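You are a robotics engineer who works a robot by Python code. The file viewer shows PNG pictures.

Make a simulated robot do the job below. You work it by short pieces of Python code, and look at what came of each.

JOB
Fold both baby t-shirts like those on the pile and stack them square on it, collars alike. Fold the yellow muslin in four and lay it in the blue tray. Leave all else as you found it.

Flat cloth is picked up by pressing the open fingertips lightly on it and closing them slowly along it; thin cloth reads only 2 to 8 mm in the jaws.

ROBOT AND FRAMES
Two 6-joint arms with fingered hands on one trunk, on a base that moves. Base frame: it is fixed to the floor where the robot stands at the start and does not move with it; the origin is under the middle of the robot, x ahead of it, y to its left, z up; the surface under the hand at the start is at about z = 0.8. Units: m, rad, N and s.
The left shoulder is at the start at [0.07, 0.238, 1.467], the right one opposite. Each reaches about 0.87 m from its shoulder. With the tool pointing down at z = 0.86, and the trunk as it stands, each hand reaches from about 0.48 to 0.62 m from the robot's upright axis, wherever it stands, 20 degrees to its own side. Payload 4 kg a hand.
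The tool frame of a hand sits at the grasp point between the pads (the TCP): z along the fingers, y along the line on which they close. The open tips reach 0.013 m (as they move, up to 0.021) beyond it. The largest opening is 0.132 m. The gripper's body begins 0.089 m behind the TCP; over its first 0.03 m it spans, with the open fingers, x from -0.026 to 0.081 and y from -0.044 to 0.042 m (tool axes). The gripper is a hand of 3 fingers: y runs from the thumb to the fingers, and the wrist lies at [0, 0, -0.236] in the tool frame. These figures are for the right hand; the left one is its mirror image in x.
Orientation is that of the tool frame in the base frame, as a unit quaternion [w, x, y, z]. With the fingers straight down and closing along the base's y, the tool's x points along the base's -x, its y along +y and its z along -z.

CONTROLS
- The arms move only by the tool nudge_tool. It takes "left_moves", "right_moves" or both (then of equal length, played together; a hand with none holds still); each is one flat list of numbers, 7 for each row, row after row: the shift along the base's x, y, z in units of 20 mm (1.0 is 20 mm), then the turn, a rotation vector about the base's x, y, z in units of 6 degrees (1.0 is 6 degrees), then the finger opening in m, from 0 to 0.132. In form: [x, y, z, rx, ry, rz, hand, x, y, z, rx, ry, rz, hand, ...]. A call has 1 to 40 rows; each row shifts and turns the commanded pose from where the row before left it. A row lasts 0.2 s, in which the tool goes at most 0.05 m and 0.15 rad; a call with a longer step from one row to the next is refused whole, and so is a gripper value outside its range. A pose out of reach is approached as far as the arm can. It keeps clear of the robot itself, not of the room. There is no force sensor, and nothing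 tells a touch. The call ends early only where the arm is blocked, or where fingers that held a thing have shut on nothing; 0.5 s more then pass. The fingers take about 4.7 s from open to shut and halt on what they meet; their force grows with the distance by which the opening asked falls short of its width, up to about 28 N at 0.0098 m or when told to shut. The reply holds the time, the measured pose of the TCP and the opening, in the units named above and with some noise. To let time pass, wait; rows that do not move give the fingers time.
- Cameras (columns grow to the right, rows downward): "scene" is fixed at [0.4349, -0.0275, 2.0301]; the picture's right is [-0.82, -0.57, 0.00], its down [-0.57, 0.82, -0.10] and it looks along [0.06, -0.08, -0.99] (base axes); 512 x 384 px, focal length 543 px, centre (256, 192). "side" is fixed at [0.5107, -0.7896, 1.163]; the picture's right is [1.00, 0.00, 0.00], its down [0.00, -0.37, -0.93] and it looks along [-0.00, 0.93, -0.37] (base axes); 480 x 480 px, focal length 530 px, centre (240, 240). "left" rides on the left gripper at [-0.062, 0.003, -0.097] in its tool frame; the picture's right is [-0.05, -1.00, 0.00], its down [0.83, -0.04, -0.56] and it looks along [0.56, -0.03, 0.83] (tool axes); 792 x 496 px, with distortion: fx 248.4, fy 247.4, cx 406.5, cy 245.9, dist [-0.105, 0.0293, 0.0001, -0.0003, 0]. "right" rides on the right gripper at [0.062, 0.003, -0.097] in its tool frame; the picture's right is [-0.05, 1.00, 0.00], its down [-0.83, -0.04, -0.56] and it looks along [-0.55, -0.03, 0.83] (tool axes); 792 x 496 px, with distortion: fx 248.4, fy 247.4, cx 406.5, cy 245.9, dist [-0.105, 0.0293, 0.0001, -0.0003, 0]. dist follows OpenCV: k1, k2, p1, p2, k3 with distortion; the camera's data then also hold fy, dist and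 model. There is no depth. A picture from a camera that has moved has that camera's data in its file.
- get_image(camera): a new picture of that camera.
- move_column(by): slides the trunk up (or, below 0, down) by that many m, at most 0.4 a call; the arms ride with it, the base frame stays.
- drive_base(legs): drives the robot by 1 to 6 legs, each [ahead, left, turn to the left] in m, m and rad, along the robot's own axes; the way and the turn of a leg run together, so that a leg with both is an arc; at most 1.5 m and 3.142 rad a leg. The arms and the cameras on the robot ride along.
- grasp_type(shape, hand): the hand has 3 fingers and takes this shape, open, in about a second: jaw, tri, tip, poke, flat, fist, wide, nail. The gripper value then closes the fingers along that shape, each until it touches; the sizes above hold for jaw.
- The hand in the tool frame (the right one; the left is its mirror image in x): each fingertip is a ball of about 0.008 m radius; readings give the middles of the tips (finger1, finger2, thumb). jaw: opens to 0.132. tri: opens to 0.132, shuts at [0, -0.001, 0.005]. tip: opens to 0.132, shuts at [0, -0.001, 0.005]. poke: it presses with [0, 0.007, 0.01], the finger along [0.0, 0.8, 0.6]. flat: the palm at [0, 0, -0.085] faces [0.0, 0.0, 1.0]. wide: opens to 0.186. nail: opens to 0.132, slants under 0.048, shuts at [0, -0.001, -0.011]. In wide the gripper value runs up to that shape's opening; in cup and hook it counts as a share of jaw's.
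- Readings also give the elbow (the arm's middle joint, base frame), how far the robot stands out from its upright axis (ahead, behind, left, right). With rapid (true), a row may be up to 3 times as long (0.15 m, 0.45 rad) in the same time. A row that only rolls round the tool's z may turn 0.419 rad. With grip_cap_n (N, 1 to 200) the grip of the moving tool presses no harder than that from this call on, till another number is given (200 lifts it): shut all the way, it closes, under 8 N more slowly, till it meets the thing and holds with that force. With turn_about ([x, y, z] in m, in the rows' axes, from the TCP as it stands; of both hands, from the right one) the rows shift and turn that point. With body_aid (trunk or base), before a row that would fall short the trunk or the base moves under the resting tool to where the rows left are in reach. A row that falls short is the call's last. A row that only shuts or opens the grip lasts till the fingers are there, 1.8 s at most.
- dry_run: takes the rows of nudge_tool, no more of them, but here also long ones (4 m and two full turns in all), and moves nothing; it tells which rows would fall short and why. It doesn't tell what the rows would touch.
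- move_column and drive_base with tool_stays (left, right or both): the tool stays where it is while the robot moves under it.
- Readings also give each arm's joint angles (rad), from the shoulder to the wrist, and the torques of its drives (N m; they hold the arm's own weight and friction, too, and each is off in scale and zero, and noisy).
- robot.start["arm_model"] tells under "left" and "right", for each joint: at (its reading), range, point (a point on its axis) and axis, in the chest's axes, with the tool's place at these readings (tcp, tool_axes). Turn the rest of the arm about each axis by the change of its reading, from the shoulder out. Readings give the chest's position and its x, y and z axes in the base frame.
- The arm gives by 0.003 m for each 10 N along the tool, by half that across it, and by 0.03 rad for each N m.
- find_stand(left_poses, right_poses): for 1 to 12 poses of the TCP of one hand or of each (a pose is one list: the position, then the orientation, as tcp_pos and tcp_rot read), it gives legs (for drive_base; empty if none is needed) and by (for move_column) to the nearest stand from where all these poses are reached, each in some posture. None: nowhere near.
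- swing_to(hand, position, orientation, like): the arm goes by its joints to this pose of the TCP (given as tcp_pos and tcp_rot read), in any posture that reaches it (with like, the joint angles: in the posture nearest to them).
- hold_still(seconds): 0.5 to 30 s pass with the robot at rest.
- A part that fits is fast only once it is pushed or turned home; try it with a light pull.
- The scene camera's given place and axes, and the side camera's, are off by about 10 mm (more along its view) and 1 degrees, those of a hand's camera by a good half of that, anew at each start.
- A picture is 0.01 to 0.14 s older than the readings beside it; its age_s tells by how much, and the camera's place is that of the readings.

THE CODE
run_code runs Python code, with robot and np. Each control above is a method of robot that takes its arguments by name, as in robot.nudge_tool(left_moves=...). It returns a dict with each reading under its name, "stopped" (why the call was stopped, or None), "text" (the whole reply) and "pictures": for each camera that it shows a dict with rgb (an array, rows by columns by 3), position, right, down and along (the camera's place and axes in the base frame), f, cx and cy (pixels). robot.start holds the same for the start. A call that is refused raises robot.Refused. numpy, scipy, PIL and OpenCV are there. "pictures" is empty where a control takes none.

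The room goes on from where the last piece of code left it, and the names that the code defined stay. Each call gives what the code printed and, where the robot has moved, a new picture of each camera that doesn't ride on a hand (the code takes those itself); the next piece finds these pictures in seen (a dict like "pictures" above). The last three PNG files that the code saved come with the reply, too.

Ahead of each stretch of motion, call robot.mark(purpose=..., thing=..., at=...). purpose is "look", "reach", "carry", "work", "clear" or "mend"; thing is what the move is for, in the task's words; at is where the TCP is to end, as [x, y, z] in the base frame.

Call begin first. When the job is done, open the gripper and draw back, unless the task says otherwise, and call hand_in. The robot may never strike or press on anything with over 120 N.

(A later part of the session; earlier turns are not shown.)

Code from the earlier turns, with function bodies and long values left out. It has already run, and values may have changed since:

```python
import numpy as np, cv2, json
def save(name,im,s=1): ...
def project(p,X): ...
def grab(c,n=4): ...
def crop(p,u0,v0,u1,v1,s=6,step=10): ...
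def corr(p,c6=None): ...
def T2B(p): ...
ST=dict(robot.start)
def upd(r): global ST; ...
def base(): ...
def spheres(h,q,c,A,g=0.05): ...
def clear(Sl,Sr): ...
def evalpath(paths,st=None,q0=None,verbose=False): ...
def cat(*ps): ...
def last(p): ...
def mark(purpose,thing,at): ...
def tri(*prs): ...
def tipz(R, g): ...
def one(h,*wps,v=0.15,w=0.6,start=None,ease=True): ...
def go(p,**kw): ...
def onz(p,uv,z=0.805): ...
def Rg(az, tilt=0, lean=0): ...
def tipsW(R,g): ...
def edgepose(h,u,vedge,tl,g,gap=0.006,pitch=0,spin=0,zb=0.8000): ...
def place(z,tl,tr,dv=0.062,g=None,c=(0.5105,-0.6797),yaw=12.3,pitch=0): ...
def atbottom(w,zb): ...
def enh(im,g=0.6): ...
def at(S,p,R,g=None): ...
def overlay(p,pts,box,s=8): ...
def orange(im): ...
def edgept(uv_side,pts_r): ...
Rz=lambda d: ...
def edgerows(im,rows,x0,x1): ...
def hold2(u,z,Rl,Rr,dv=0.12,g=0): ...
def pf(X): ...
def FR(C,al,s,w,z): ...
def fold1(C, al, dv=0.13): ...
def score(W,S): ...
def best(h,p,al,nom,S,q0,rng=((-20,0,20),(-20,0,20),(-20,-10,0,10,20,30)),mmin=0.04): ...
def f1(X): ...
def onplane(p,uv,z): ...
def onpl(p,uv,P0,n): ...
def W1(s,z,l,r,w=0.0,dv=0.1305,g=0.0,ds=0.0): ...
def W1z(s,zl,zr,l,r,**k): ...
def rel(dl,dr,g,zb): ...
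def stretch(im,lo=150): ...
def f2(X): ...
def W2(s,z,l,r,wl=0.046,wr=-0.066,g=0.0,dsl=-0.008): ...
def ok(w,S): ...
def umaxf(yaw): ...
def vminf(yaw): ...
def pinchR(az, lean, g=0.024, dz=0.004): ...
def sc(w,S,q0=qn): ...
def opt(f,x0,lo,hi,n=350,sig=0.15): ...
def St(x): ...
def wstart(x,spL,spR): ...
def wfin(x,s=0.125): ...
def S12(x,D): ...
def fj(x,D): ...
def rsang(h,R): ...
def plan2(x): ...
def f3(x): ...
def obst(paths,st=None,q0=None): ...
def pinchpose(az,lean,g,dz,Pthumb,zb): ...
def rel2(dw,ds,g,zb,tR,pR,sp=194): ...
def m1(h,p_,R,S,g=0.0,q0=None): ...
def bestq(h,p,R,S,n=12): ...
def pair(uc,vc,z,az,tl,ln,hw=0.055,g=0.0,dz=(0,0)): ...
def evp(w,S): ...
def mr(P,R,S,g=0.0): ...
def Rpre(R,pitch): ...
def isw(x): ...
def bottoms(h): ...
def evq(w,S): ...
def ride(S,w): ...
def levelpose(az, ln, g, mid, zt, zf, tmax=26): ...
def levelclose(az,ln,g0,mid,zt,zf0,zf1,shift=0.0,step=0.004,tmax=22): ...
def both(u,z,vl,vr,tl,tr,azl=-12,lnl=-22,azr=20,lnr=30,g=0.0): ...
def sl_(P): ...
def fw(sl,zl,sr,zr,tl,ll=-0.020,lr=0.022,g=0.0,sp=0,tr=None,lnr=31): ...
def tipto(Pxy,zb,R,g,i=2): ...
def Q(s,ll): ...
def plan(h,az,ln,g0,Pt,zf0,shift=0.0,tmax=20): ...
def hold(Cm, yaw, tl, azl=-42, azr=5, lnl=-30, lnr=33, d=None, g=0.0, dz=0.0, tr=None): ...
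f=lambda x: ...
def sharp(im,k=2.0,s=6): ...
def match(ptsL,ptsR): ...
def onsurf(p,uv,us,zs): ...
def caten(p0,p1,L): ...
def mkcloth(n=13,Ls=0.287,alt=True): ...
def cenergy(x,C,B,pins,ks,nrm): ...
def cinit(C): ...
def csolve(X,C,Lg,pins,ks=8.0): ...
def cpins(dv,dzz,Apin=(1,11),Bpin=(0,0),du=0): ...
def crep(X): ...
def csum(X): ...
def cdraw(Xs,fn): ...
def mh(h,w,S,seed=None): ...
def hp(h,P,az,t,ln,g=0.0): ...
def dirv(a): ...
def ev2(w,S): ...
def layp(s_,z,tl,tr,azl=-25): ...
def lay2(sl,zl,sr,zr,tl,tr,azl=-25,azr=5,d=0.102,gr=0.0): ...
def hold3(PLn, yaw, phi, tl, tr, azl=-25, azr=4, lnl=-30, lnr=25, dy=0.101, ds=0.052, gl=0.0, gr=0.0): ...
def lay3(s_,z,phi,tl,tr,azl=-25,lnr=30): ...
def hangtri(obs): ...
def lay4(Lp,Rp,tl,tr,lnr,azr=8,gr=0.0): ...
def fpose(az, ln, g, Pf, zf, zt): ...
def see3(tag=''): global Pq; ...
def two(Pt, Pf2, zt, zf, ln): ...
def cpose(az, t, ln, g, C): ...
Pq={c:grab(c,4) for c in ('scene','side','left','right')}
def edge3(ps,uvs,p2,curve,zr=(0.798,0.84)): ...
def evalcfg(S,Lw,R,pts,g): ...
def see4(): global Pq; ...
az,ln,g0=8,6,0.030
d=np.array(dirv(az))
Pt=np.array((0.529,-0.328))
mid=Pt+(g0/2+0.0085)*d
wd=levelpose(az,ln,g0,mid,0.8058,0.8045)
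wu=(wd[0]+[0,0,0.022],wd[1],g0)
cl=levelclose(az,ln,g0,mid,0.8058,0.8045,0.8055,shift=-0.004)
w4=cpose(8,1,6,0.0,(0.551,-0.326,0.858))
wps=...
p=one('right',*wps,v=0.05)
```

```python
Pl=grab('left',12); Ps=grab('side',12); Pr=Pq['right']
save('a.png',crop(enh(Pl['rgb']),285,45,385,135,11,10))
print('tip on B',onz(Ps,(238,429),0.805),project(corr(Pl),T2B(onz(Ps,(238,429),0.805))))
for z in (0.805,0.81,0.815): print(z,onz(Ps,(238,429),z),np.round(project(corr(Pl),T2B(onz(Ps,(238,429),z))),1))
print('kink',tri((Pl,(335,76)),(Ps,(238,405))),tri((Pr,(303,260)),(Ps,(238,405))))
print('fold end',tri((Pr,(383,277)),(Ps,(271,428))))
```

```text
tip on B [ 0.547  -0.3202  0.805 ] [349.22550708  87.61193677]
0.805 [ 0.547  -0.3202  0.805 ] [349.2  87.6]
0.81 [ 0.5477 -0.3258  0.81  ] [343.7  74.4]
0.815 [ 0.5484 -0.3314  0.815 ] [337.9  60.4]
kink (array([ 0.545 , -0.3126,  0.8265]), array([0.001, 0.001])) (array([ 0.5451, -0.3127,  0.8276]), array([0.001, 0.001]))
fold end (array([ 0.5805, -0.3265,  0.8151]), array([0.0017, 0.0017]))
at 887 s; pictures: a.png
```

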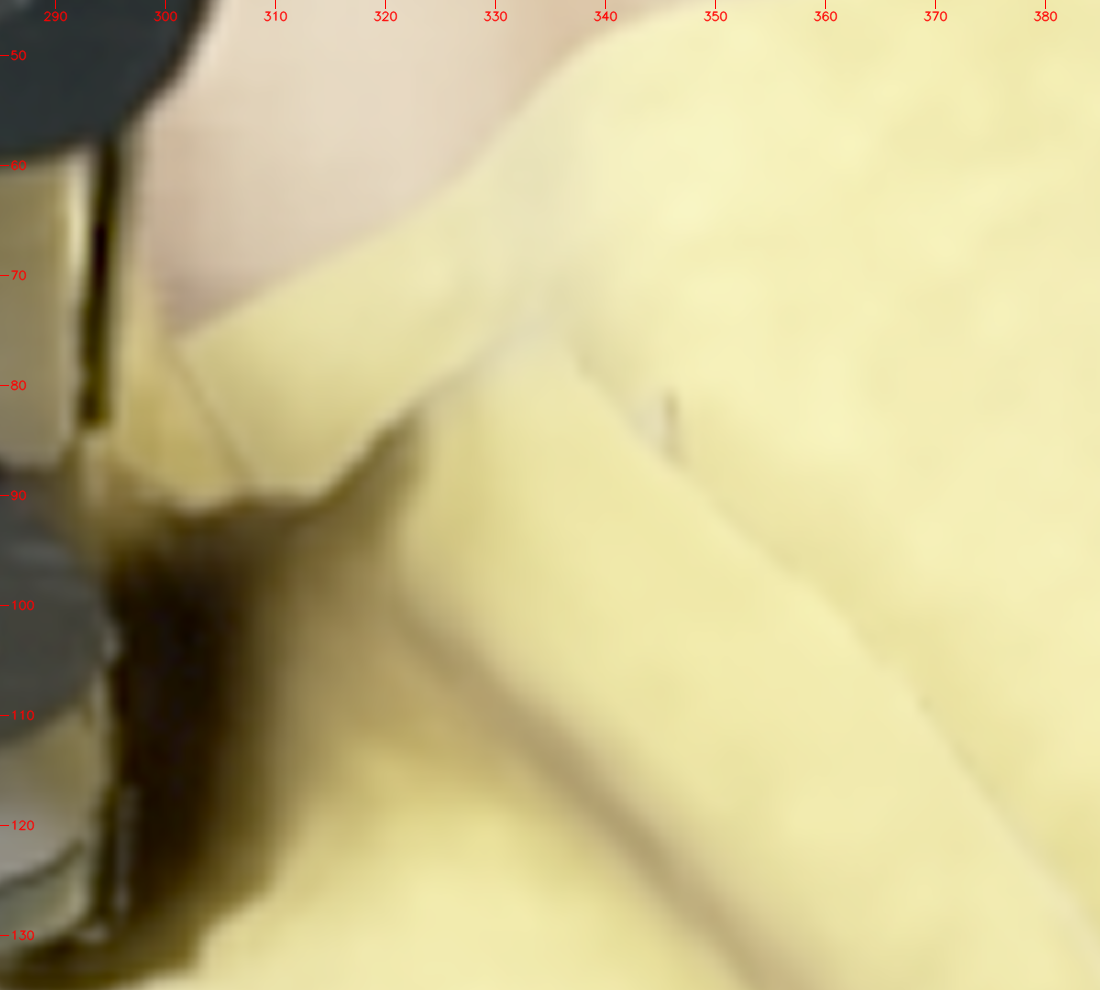

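```python
wps=[cpose(12,0.5,8,0.0,(0.590,-0.280,0.818))]
p=one('right',*wps,v=0.05); print(evalpath(p)[0])
mark('mend','yellow muslin',wps[-1][0])
go(p); upd(robot.hold_still(seconds=0.5))
see4()
save('b.png',crop(sharp(grab('side',12)['rgb'],0.6,1.0),175,350,320,460,9,10))
```

```text
{'err': np.float64(0.0126), 'marL': np.float64(1.0), 'marR': np.float64(0.13), 'dq': np.float64(0.16), 'arms': np.float64(0.043), 'wall': np.float64(0.225), 'table': np.float64(0.064)}
right hand would fall short: row 2, 3 (row 2: the arm is stretched; short by 0.006 m and 0.017 rad; the last pose is in reach with the trunk moved by -0.05 m; with body_aid the robot looks for a place from which the rows are in reach)
right fingertips at the last pose, as now bent (base frame): [[0.559, -0.334, 0.822], [0.563, -0.358, 0.819], [0.549, -0.347, 0.823]]
Traceback (most recent call last):
  File "code396", line 4, in <module>
    go(p); upd(robot.hold_still(seconds=0.5))
    ~~^^^
  File "code27", line 5, in go
    if not t.startswith('every'): print(t); raise RuntimeError('dry')
                                            ^^^^^^^^^^^^^^^^^^^^^^^^^
RuntimeError: dry
at 887 s; pictures: scene, side
```

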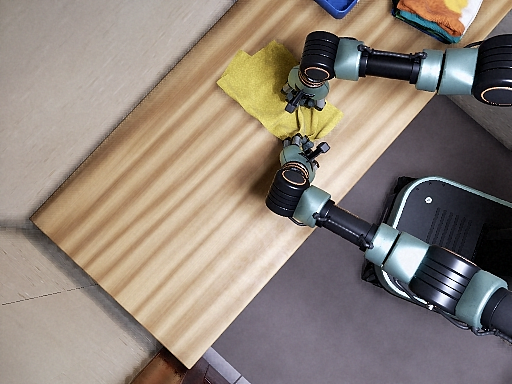

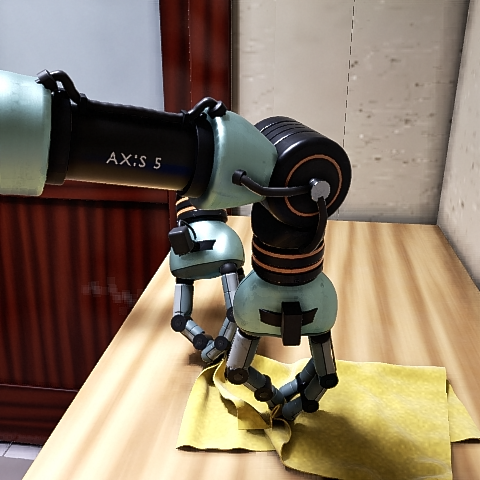

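```python
for t,ln in ((3,9),(5,11),(7,12)):
    w=cpose(12,t,ln,0.0,(0.587,-0.281,0.8185)); m,q=mh('right',w,base(),np.array(ST['right_joint angles'])); print(t,ln,round(m,2),np.round(q,2))
wps=[cpose(12,5,11,0.0,(0.587,-0.281,0.8185))]
p=one('right',*wps,v=0.05)
mark('mend','yellow muslin',wps[-1][0])
go(p); upd(robot.hold_still(seconds=0.5))
see4()
save('b.png',crop(sharp(grab('side',12)['rgb'],0.6,1.0),175,350,320,460,9,10))
```

```text
3 9 -0.04 [ 0.98 -0.18  0.    0.31  0.04 -1.2   0.29]
5 11 0.12 [ 0.86 -0.18  0.    0.54  0.05 -1.27  0.27]
7 12 0.12 [ 0.79 -0.18  0.    0.66  0.04 -1.28  0.27]
rows 3 {'err': np.float64(0.0002), 'marL': np.float64(1.0), 'marR': np.float64(0.13), 'dq': np.float64(0.09), 'arms': np.float64(0.041), 'wall': np.float64(0.225), 'table': np.float64(0.064)}
[[ 0.5911 -0.2671  0.8147]
 [ 0.5982 -0.2895  0.8109]
 [ 0.5823 -0.2818  0.814 ]] 0.009
at 889 s; pictures: scene, side, a.png, b.png
```

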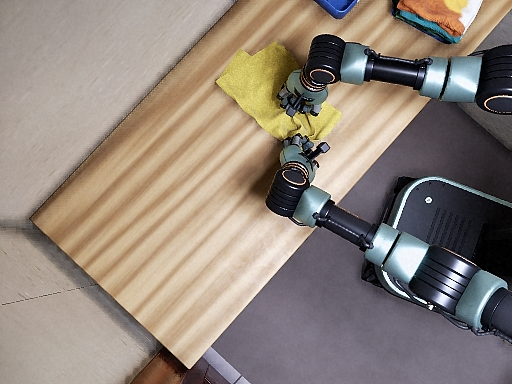

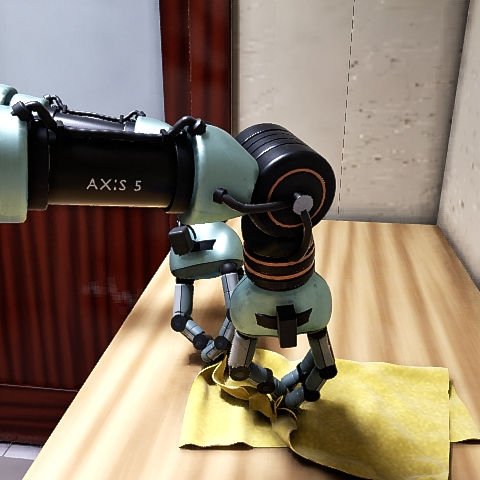

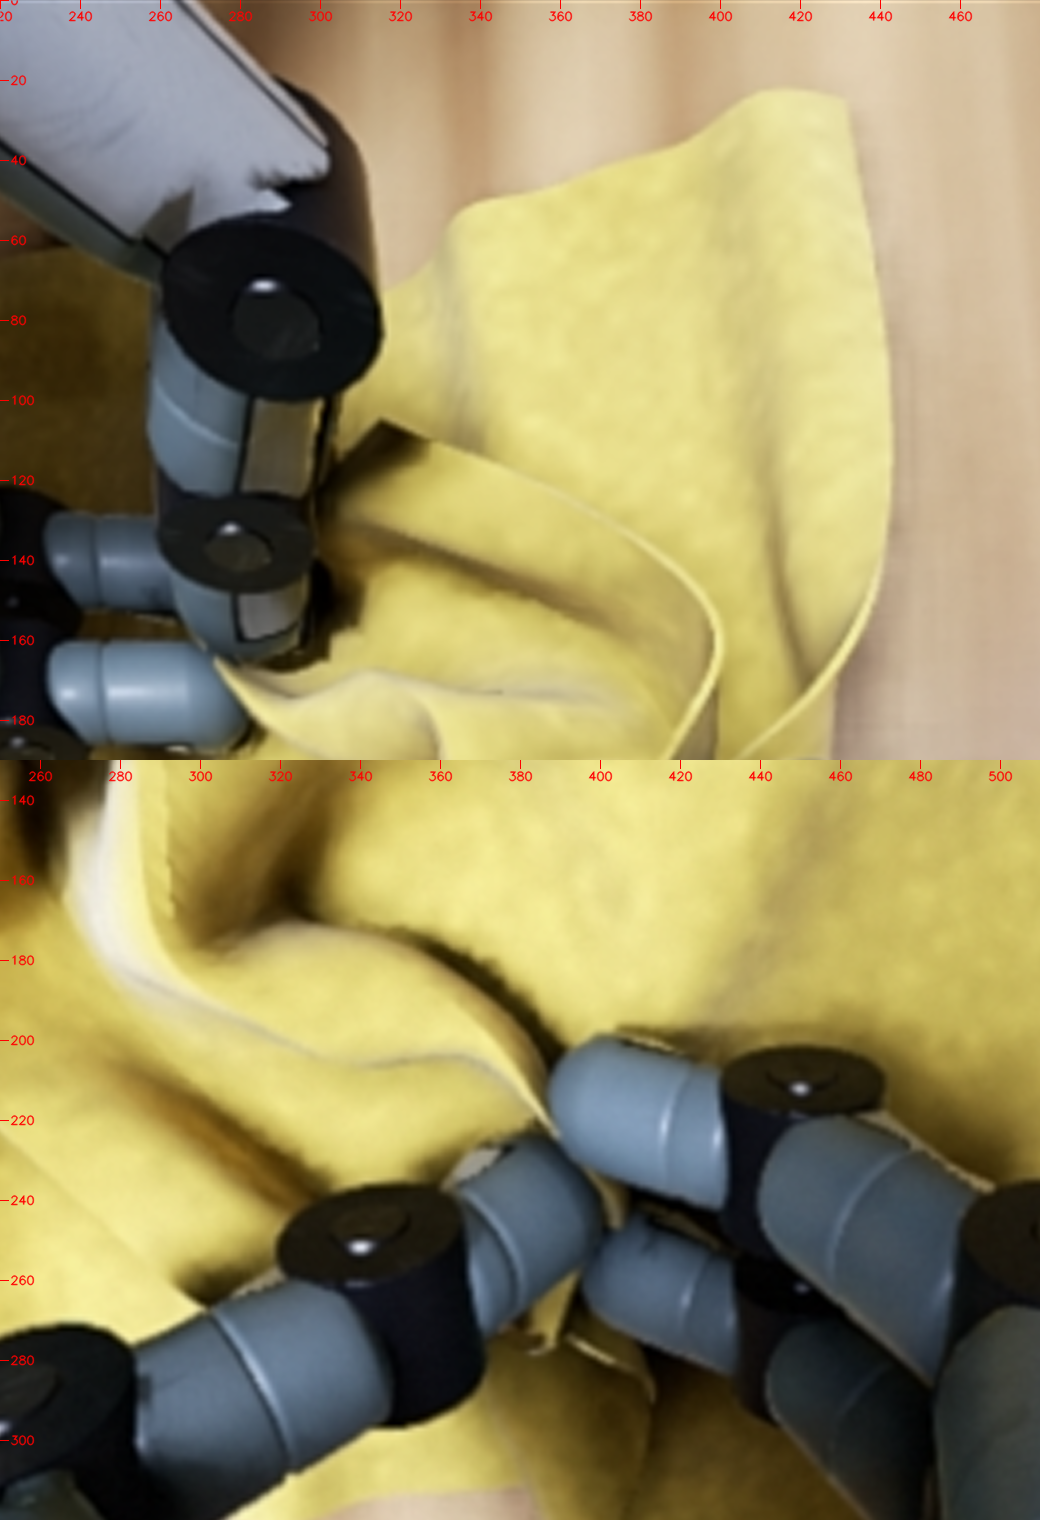

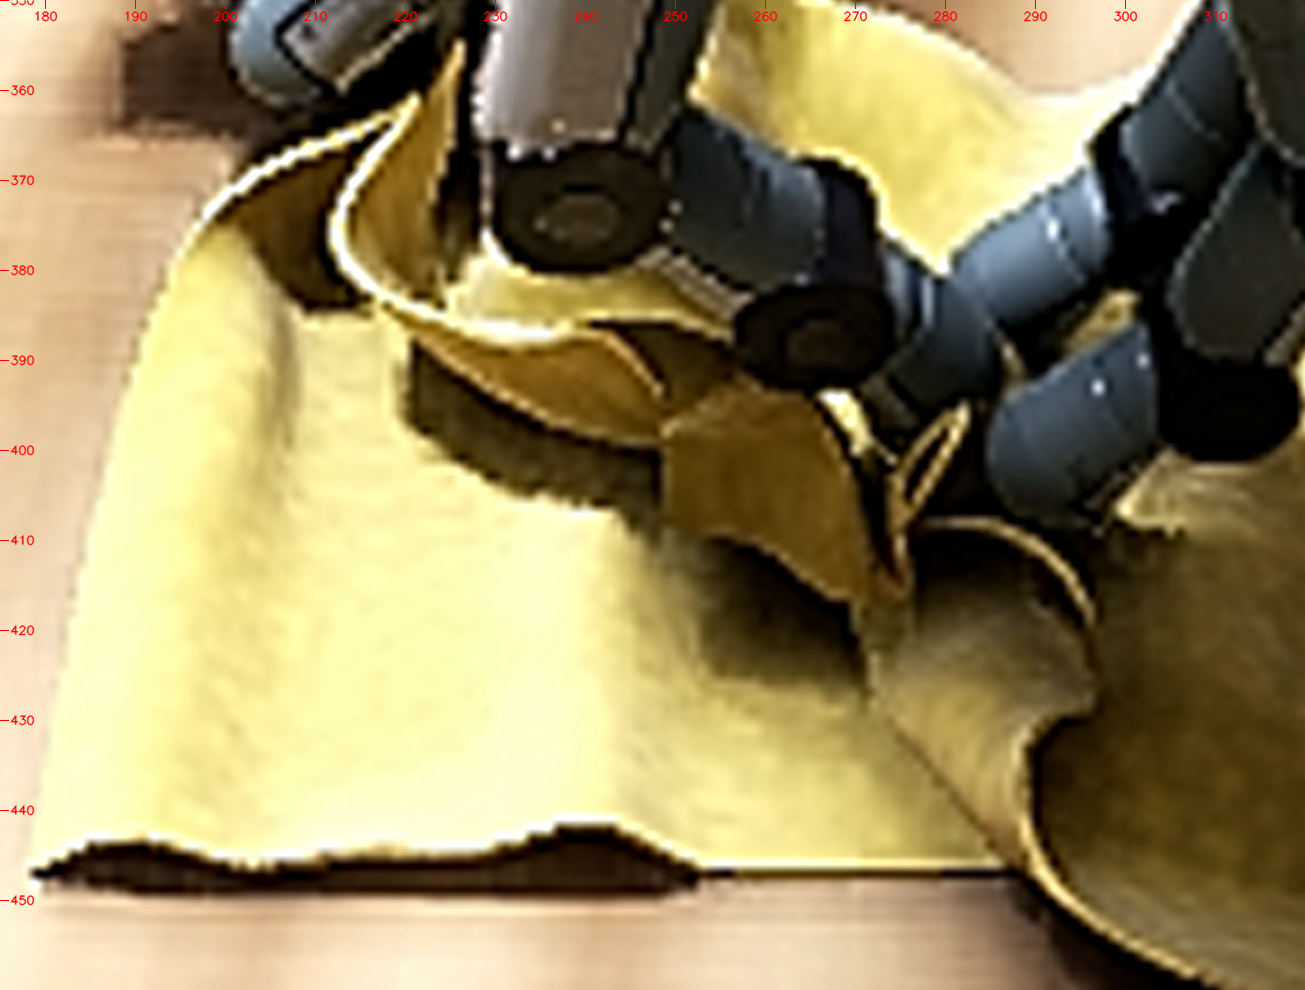

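```python
Pl=grab('left',12); Ps=grab('side',12); Pr=grab('right',6)
save('a.png',crop(enh(Pl['rgb']),285,85,405,185,10,10))
save('c.png',crop(enh(Pr['rgb']),200,160,440,330,5,10))
for s_ in [(243,387),(249,395),(250,397)]: print(s_,tri((Pl,(315,105)),(Ps,s_)))
for z in (0.805,0.81,0.815,0.82): print(z,onz(Ps,(249,409),z),np.round(project(corr(Pl),T2B(onz(Ps,(249,409),z))),1))
print('E',tri((Pr,(384,278)),(Ps,(274,417))))
```

```text
(243, 387) (array([ 0.5496, -0.2939,  0.8348]), array([0.0011, 0.0011]))
(249, 395) (array([ 0.5551, -0.2982,  0.8285]), array([0.0001, 0.0001]))
(250, 397) (array([ 0.5562, -0.2993,  0.827 ]), array([0.0001, 0.0001]))
0.805 [ 0.5543 -0.2903  0.805 ] [340.5 136.7]
0.81 [ 0.5549 -0.2964  0.81  ] [334.8 123.7]
0.815 [ 0.5556 -0.3024  0.815 ] [328.6 110.2]
0.82 [ 0.5562 -0.3084  0.82  ] [322.3  96. ]
E (array([ 0.5831, -0.3066,  0.8116]), array([0.0027, 0.0027]))
at 889 s; pictures: a.png, c.png
```

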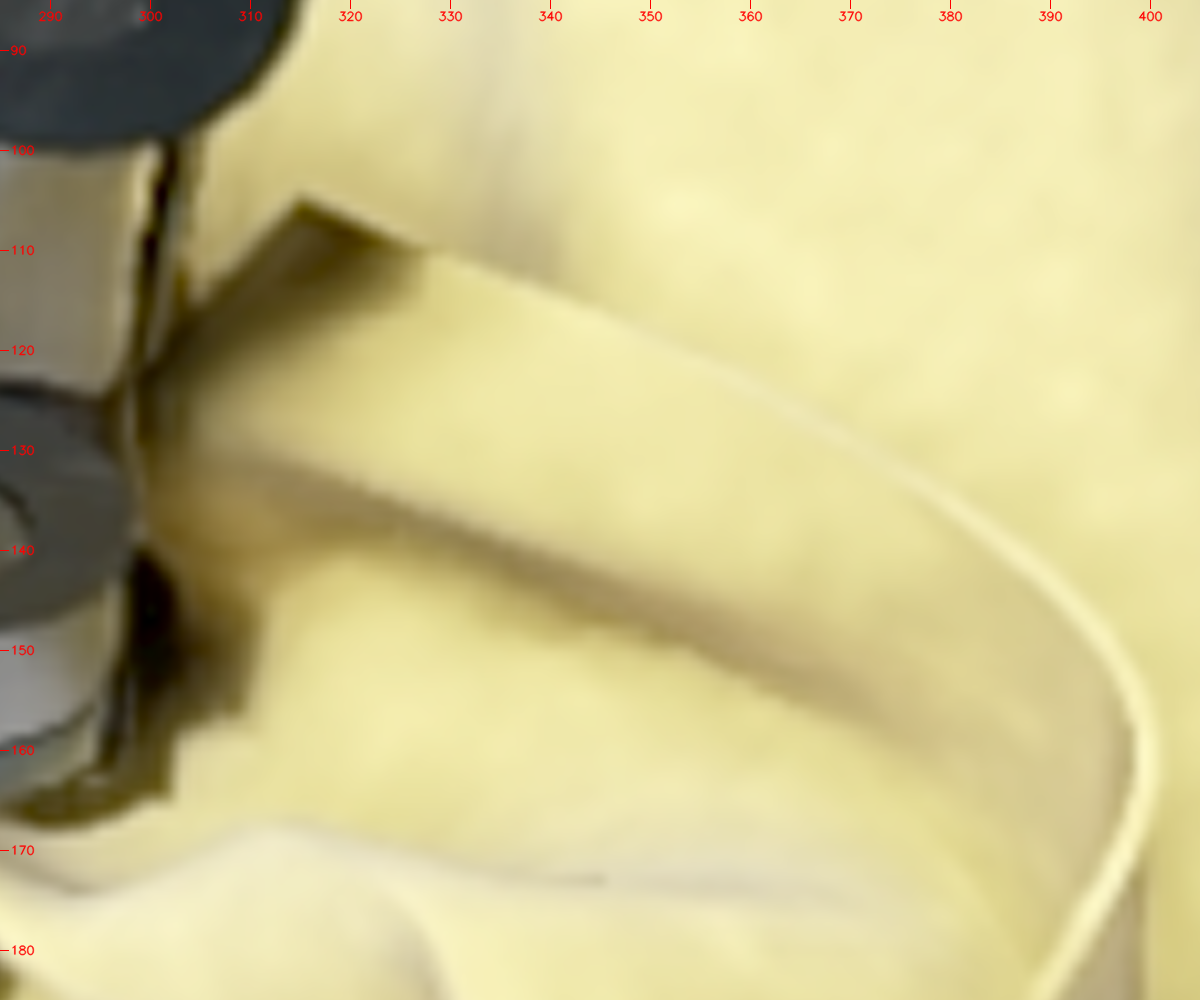

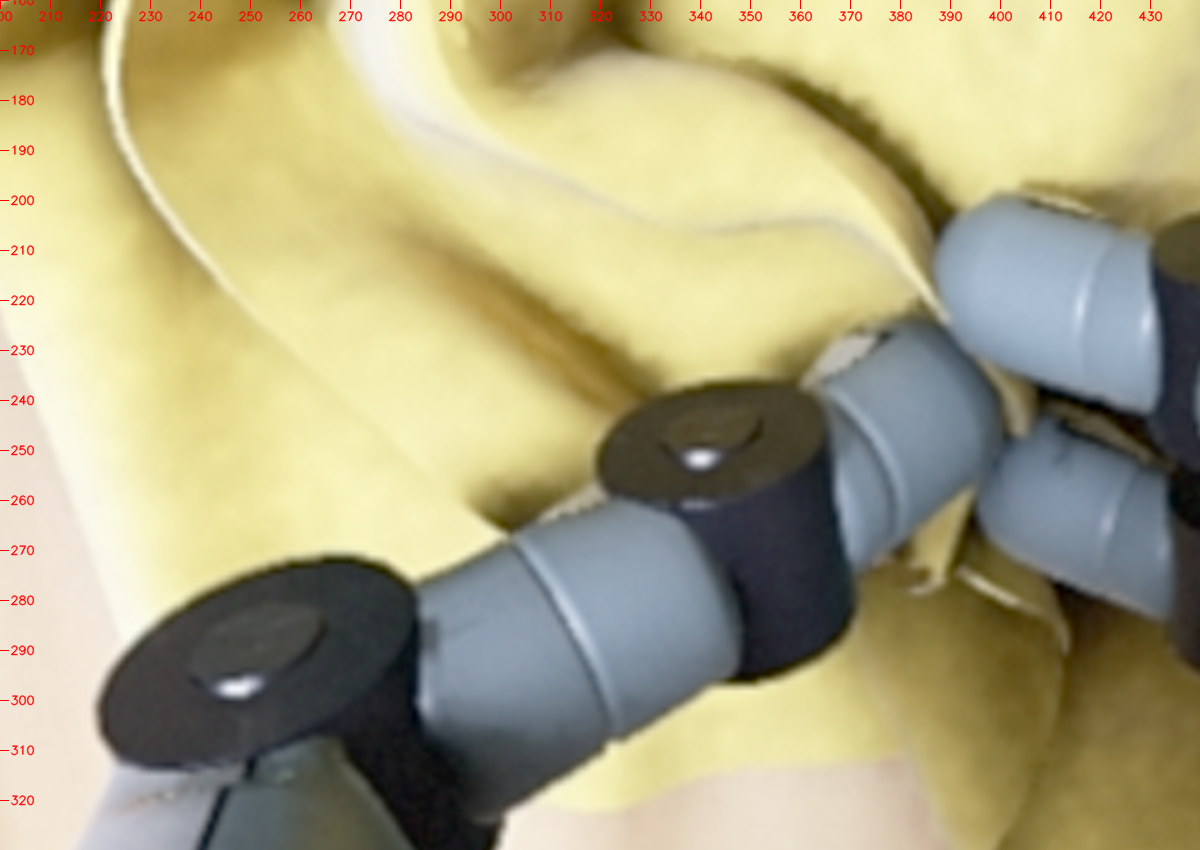

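```python
w1=cpose(12,5,11,0.016,(0.588,-0.281,0.820))
w2=cpose(14,4,12,0.018,(0.586,-0.283,0.846))
w3=tipto((0.556,-0.318),0.838,Rg(25,3,12),0.022)
p=cat(one('right',w1,v=0.04),{'right':[w1]}); p=cat(p,one('right',w2,w3,v=0.06,start=last(p)))
print(evalpath(p)[0])
mark('mend','yellow muslin',w3[0])
go(p); upd(robot.hold_still(seconds=0.5))
see4()
save('b.png',crop(sharp(grab('side',12)['rgb'],0.6,1.0),175,350,320,460,9,10))
```

```text
{'err': np.float64(0.0001), 'marL': np.float64(1.0), 'marR': np.float64(0.13), 'dq': np.float64(0.08), 'arms': np.float64(0.042), 'wall': np.float64(0.225), 'table': np.float64(0.064)}
rows 11 {'err': np.float64(0.0001), 'marL': np.float64(1.0), 'marR': np.float64(0.13), 'dq': np.float64(0.08), 'arms': np.float64(0.042), 'wall': np.float64(0.225), 'table': np.float64(0.064)}
[[ 0.5856 -0.2907  0.8427]
 [ 0.5953 -0.3116  0.8371]
 [ 0.5557 -0.318   0.8387]] 0.021
at 892 s; pictures: scene, side, a.png, b.png
```

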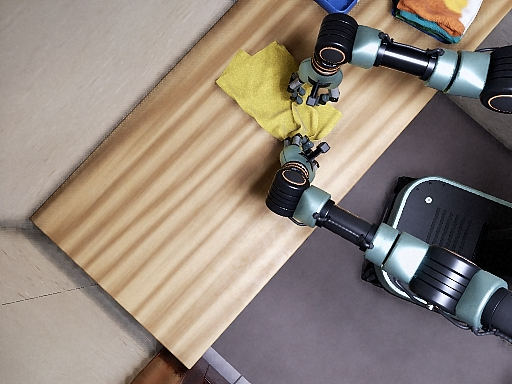

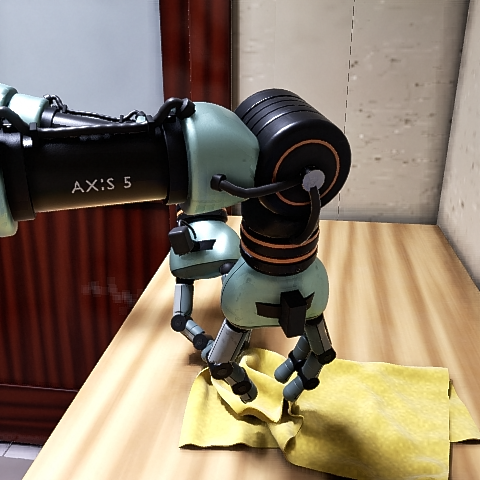

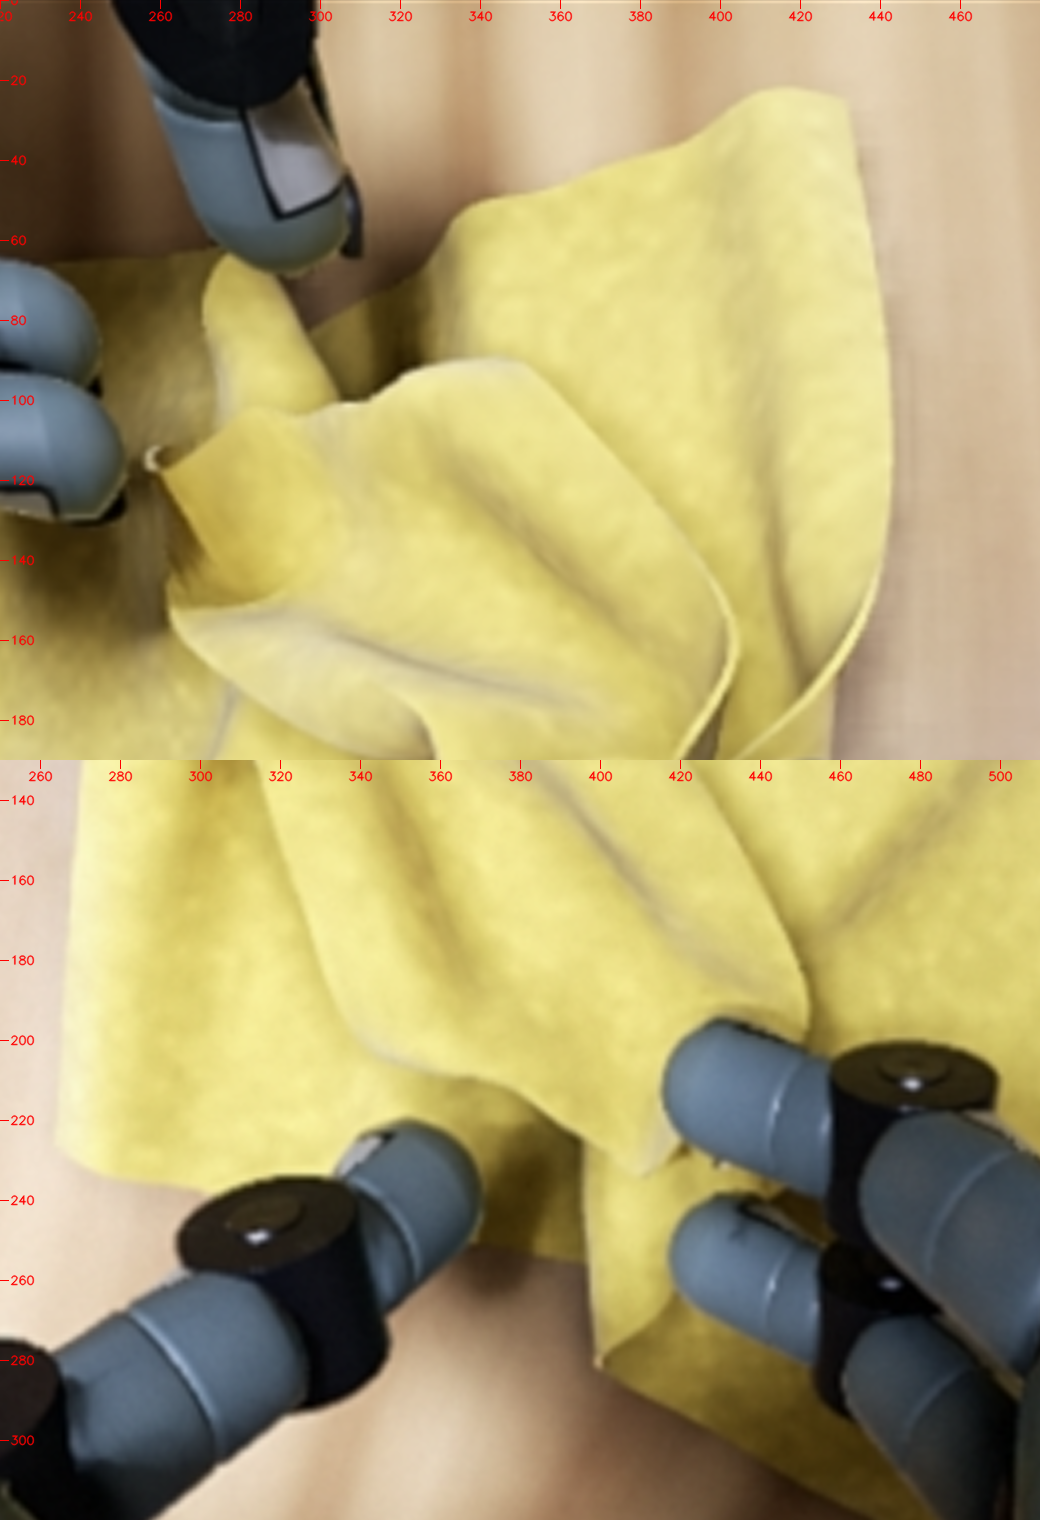

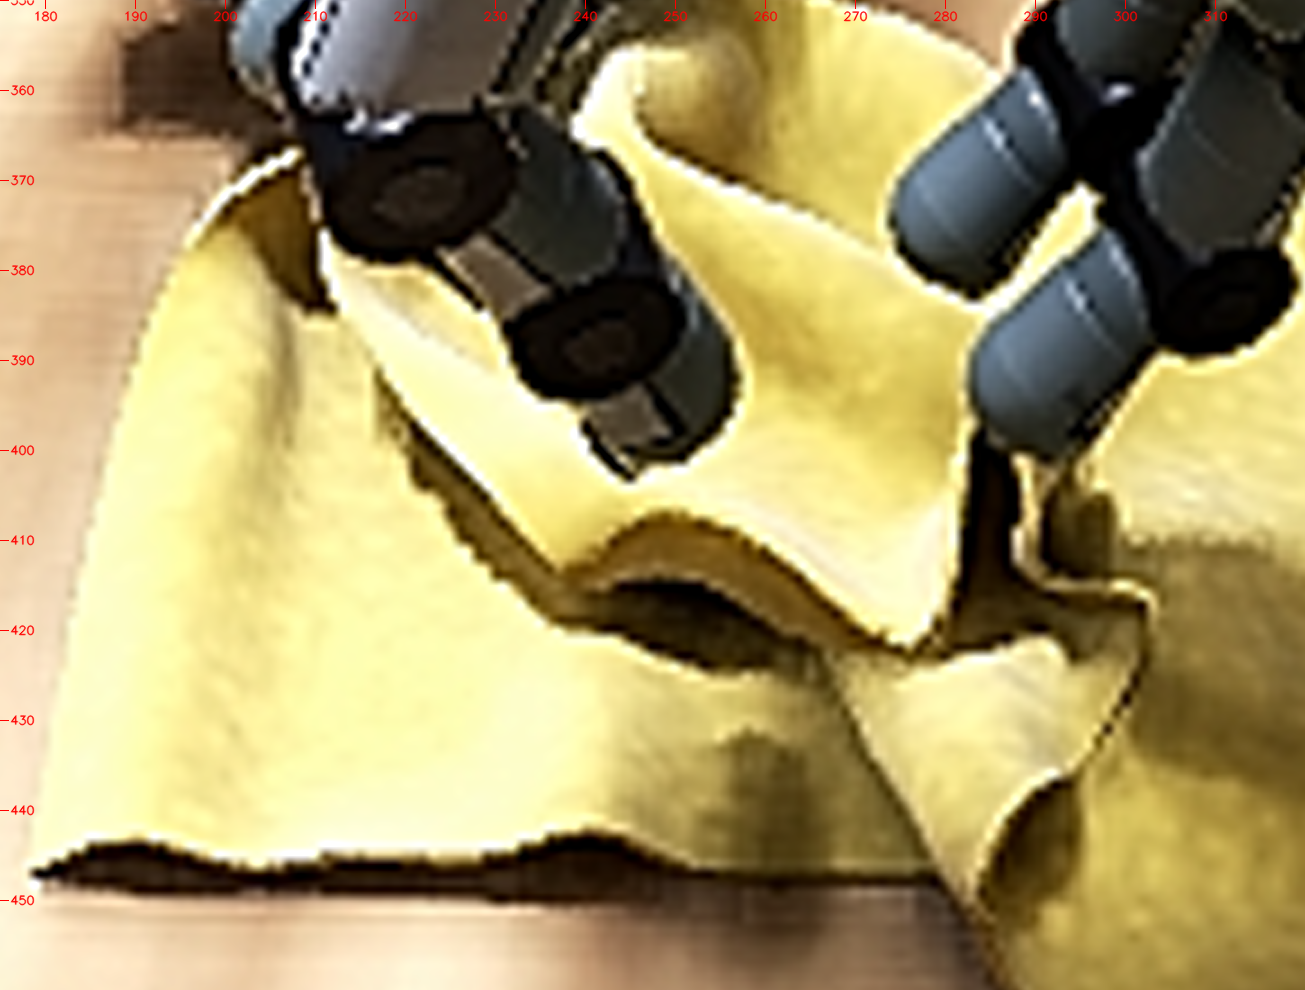

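```python
L_,R_,S_=Pq['left'],Pq['right'],Pq['side']
print('K',tri((L_,(352,92)),(R_,(340,200)),(S_,(238,413))))
print('rim',tri((L_,(325,92)),(R_,(365,209)),(S_,(250,407))))
print('E',tri((L_,(288,102)),(R_,(410,233)),(S_,(275,421))))
print('loop edge top',tri((L_,(258,114)),(S_,(284,396))))
print('loop inner top',tri((L_,(263,152)),(R_,(452,197))))
print('trough',tri((L_,(335,122)),(R_,(366,180))),tri((L_,(368,150)),(R_,(345,135))))
S=base(); qL=np.array(ST['left_joint angles']); SL=spheres('left',qL,*S,0.0); q0=np.array(ST['right_joint angles'])
for az in (5,20,35):
  for t in (15,25):
    row=[]
    for ln in (12,22,32):
        R=Rg(az,t,ln); r=[]
        for Pt in ((0.546,-0.327),(0.58,-0.275),(0.50,-0.345)):
            w=tipto(Pt,0.806,R,0.05); m,q=mh('right',w,S,q0); r.append((m,clear(SL,spheres('right',q,*S,0.05))[0]))
        row.append(np.round(np.array(r).T,2).tolist())
    print(az,t,row)
```

```text
K (array([ 0.5421, -0.3096,  0.8147]), array([0.0014, 0.0021, 0.0034]))
rim (array([ 0.5555, -0.3085,  0.8216]), array([0.002 , 0.0005, 0.0017]))
E (array([ 0.5839, -0.3149,  0.8147]), array([0.0005, 0.0018, 0.0021]))
loop edge top (array([ 0.5894, -0.3002,  0.8325]), array([0.0004, 0.0004]))
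loop inner top (array([ 0.5989, -0.2843,  0.8207]), array([0.0001, 0.0001]))
trough (array([ 0.5508, -0.2932,  0.817 ]), array([0.0001, 0.0001])) (array([ 0.5325, -0.2745,  0.8153]), array([0.0001, 0.0001]))
5 15 [[[0.04, 0.08, -0.05], [0.05, 0.05, 0.04]], [[0.1, 0.12, 0.04], [0.07, 0.05, 0.06]], [[0.17, 0.17, 0.12], [0.07, 0.05, 0.08]]]
5 25 [[[-0.06, -0.02, -0.15], [0.04, 0.04, 0.03]], [[0.02, 0.03, -0.06], [0.05, 0.05, 0.05]], [[0.09, 0.08, 0.03], [0.07, 0.05, 0.08]]]
20 15 [[[0.08, 0.12, -0.01], [0.04, 0.04, 0.03]], [[0.16, 0.18, 0.09], [0.06, 0.05, 0.06]], [[0.24, 0.17, 0.18], [0.07, 0.05, 0.07]]]
20 25 [[[0.0, 0.03, -0.08], [0.03, 0.03, 0.04]], [[0.09, 0.1, 0.03], [0.06, 0.05, 0.06]], [[0.17, 0.17, 0.13], [0.07, 0.05, 0.08]]]
35 15 [[[0.12, 0.03, 0.03], [0.04, 0.04, 0.04]], [[0.21, -0.13, 0.13], [0.06, 0.05, 0.05]], [[0.29, -0.49, 0.22], [0.07, 0.05, 0.06]]]
35 25 [[[0.06, 0.09, -0.01], [0.04, 0.03, 0.05]], [[0.16, 0.17, 0.1], [0.06, 0.05, 0.06]], [[0.25, 0.22, 0.19], [0.07, 0.06, 0.06]]]
at 892 s; pictures: none, as the robot has not moved
```

```python
Rp=Rg(15,22,22); gp=0.05
wps=[tipto((0.549,-0.329),0.822,Rp,gp),tipto((0.549,-0.327),0.8065,Rp,gp),tipto((0.555,-0.313),0.8065,Rp,gp),tipto((0.565,-0.294),0.818,Rp,gp)]
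print(np.round(wps[2][0]+tipsW(Rp,gp)-[0,0,0.008],4))
p=one('right',*wps[:2],v=0.06,w=0.45); p=cat(p,one('right',*wps[2:],v=0.04,start=last(p)))
mark('mend','yellow muslin',wps[-1][0])
go(p); upd(robot.hold_still(seconds=0.5))
see4()
save('b.png',crop(sharp(grab('side',12)['rgb'],0.6,1.0),175,350,320,460,9,10))
```

```text
[[ 0.6148 -0.2948  0.8334]
 [ 0.6206 -0.3163  0.8244]
 [ 0.555  -0.313   0.8065]]
rows 14 {'err': np.float64(0.0002), 'marL': np.float64(1.0), 'marR': np.float64(0.08), 'dq': np.float64(0.13), 'arms': np.float64(0.048), 'wall': np.float64(0.225), 'table': np.float64(0.064)}
[[ 0.6243 -0.2753  0.8455]
 [ 0.6307 -0.2961  0.8366]
 [ 0.565  -0.2933  0.8181]] 0.0487
at 897 s; pictures: scene, side, a.png, b.png
```

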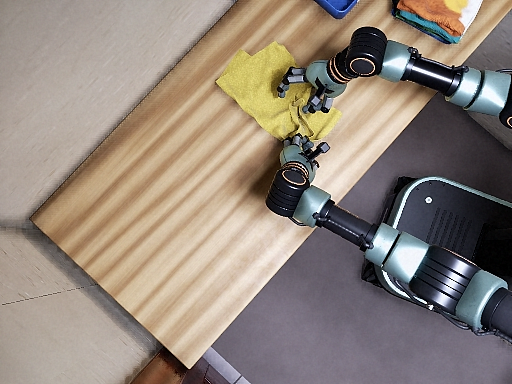

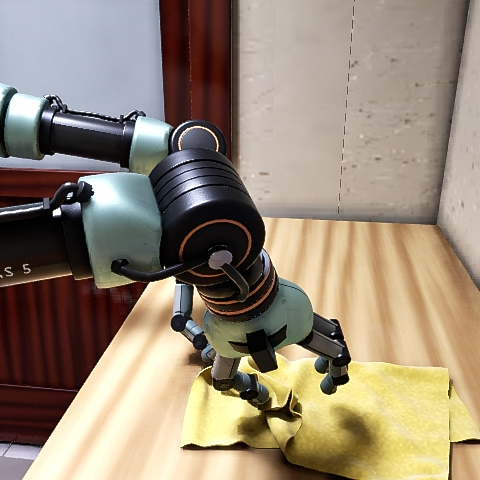

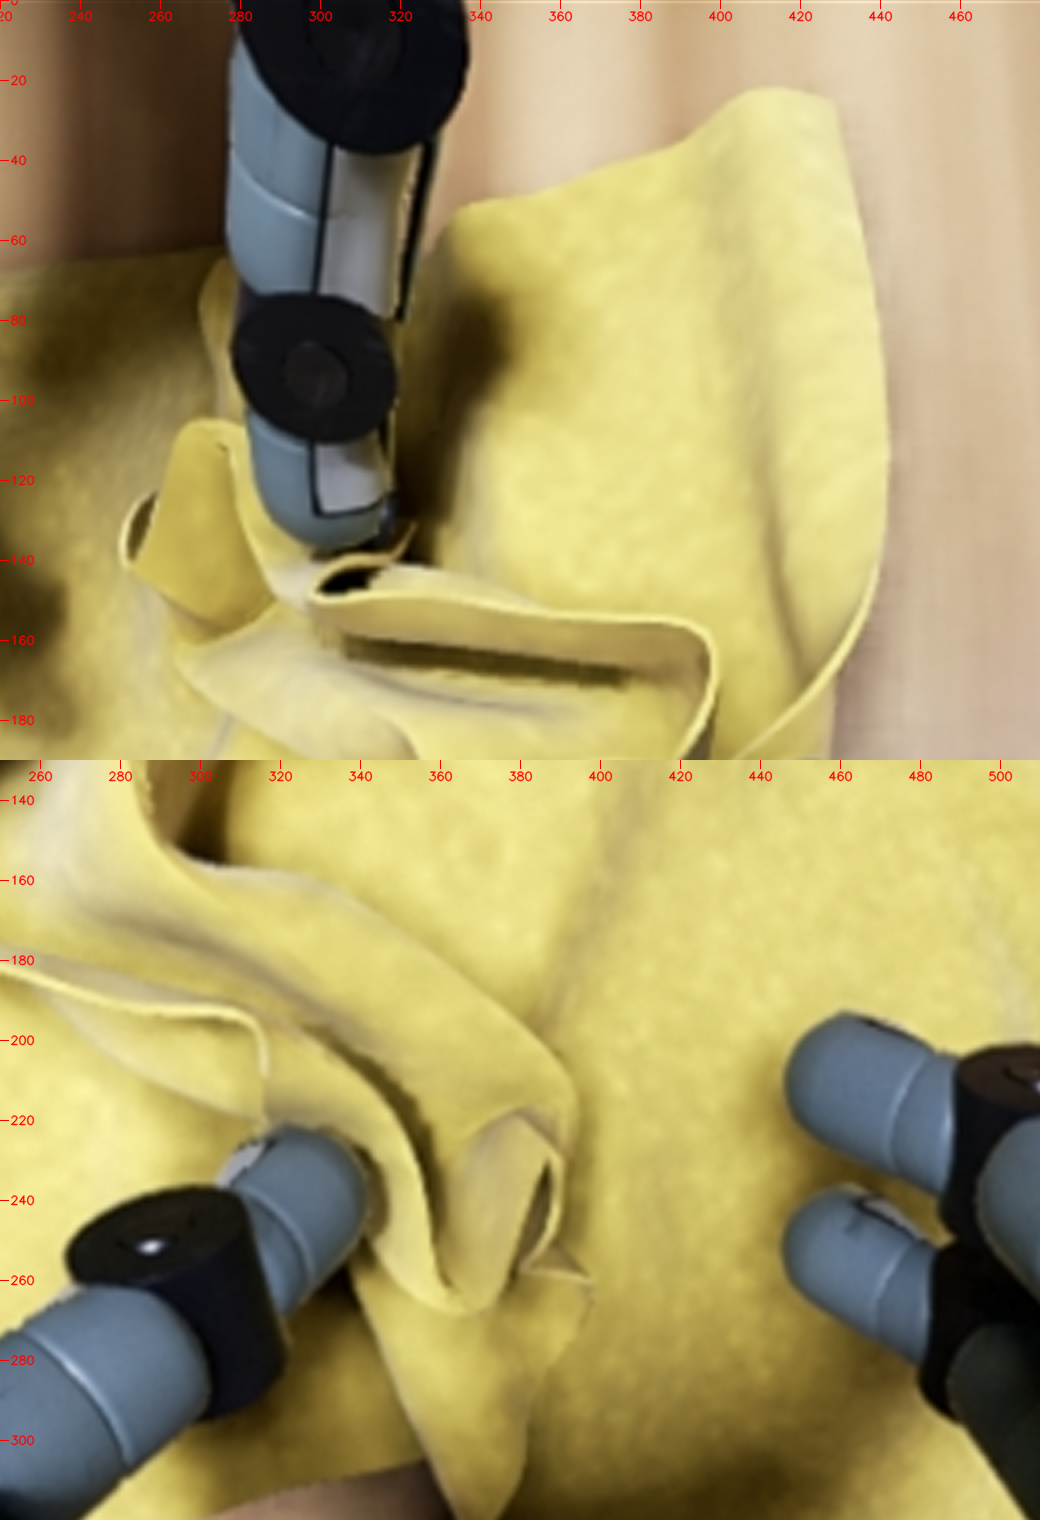

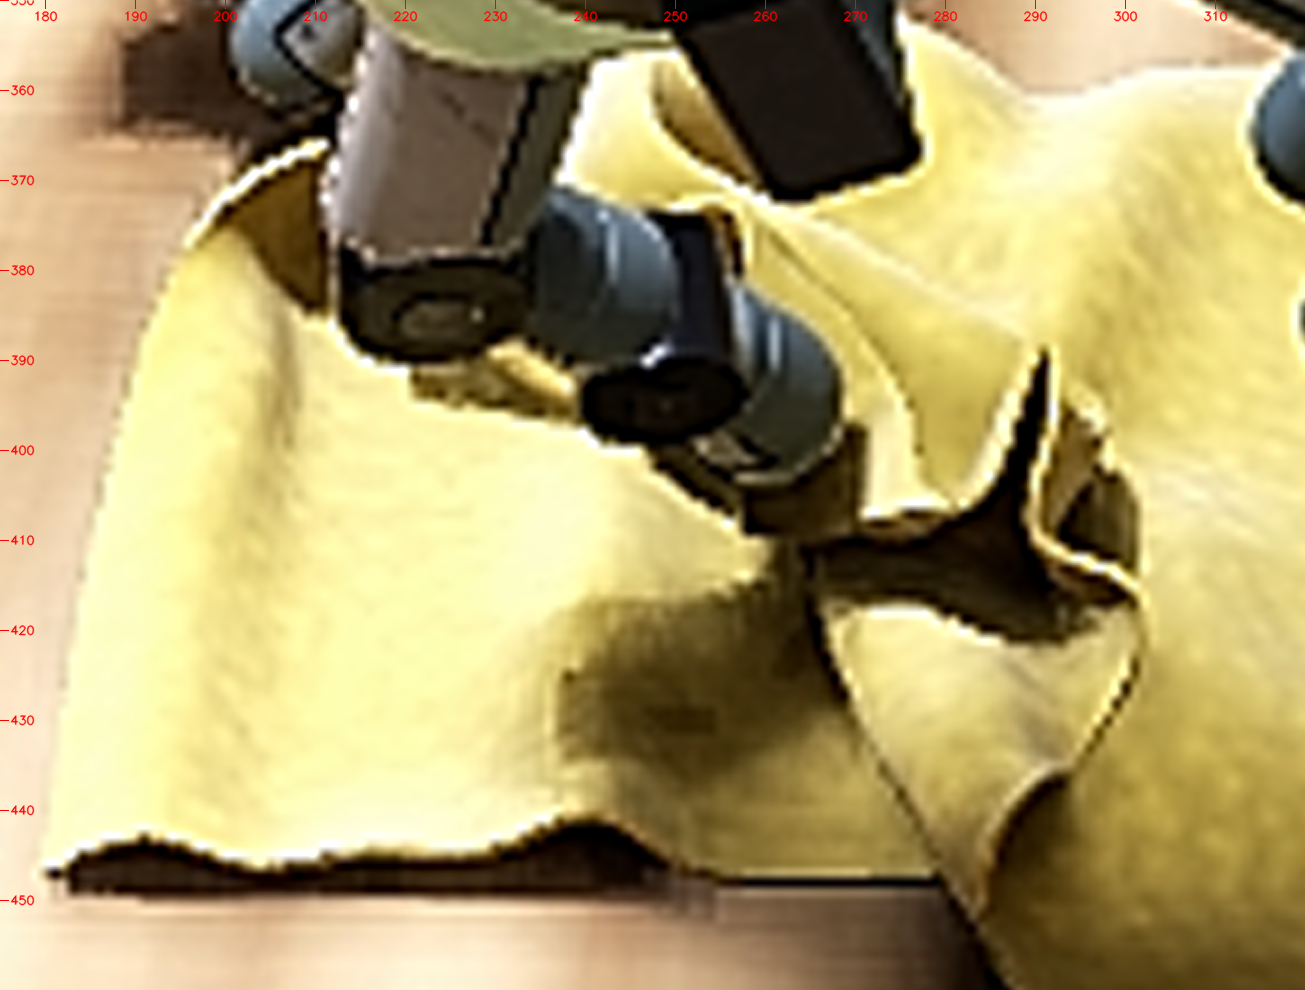

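```python
Pl=grab('left',10); Ps=grab('side',12)
save('a.png',crop(enh(Pl['rgb']),260,95,370,185,10,10))
save('b.png',crop(enh(Ps['rgb']),235,375,305,430,15,10))
print('tip',tri((Pl,(323,131)),(Ps,(258,409))))
print('E',tri((Pl,(272,105)),(Ps,(281,407)),(Pq['right'],(365,268))))
print('K',tri((Pl,(299,148)),(Pq['right'],(314,196))))
```

```text
tip (array([ 0.5637, -0.2943,  0.8092]), array([0., 0.]))
E (array([ 0.5864, -0.3079,  0.8253]), array([0.0004, 0.0005, 0.0006]))
K (array([ 0.5604, -0.273 ,  0.836 ]), array([0.0005, 0.0005]))
at 897 s; pictures: a.png, b.png
```

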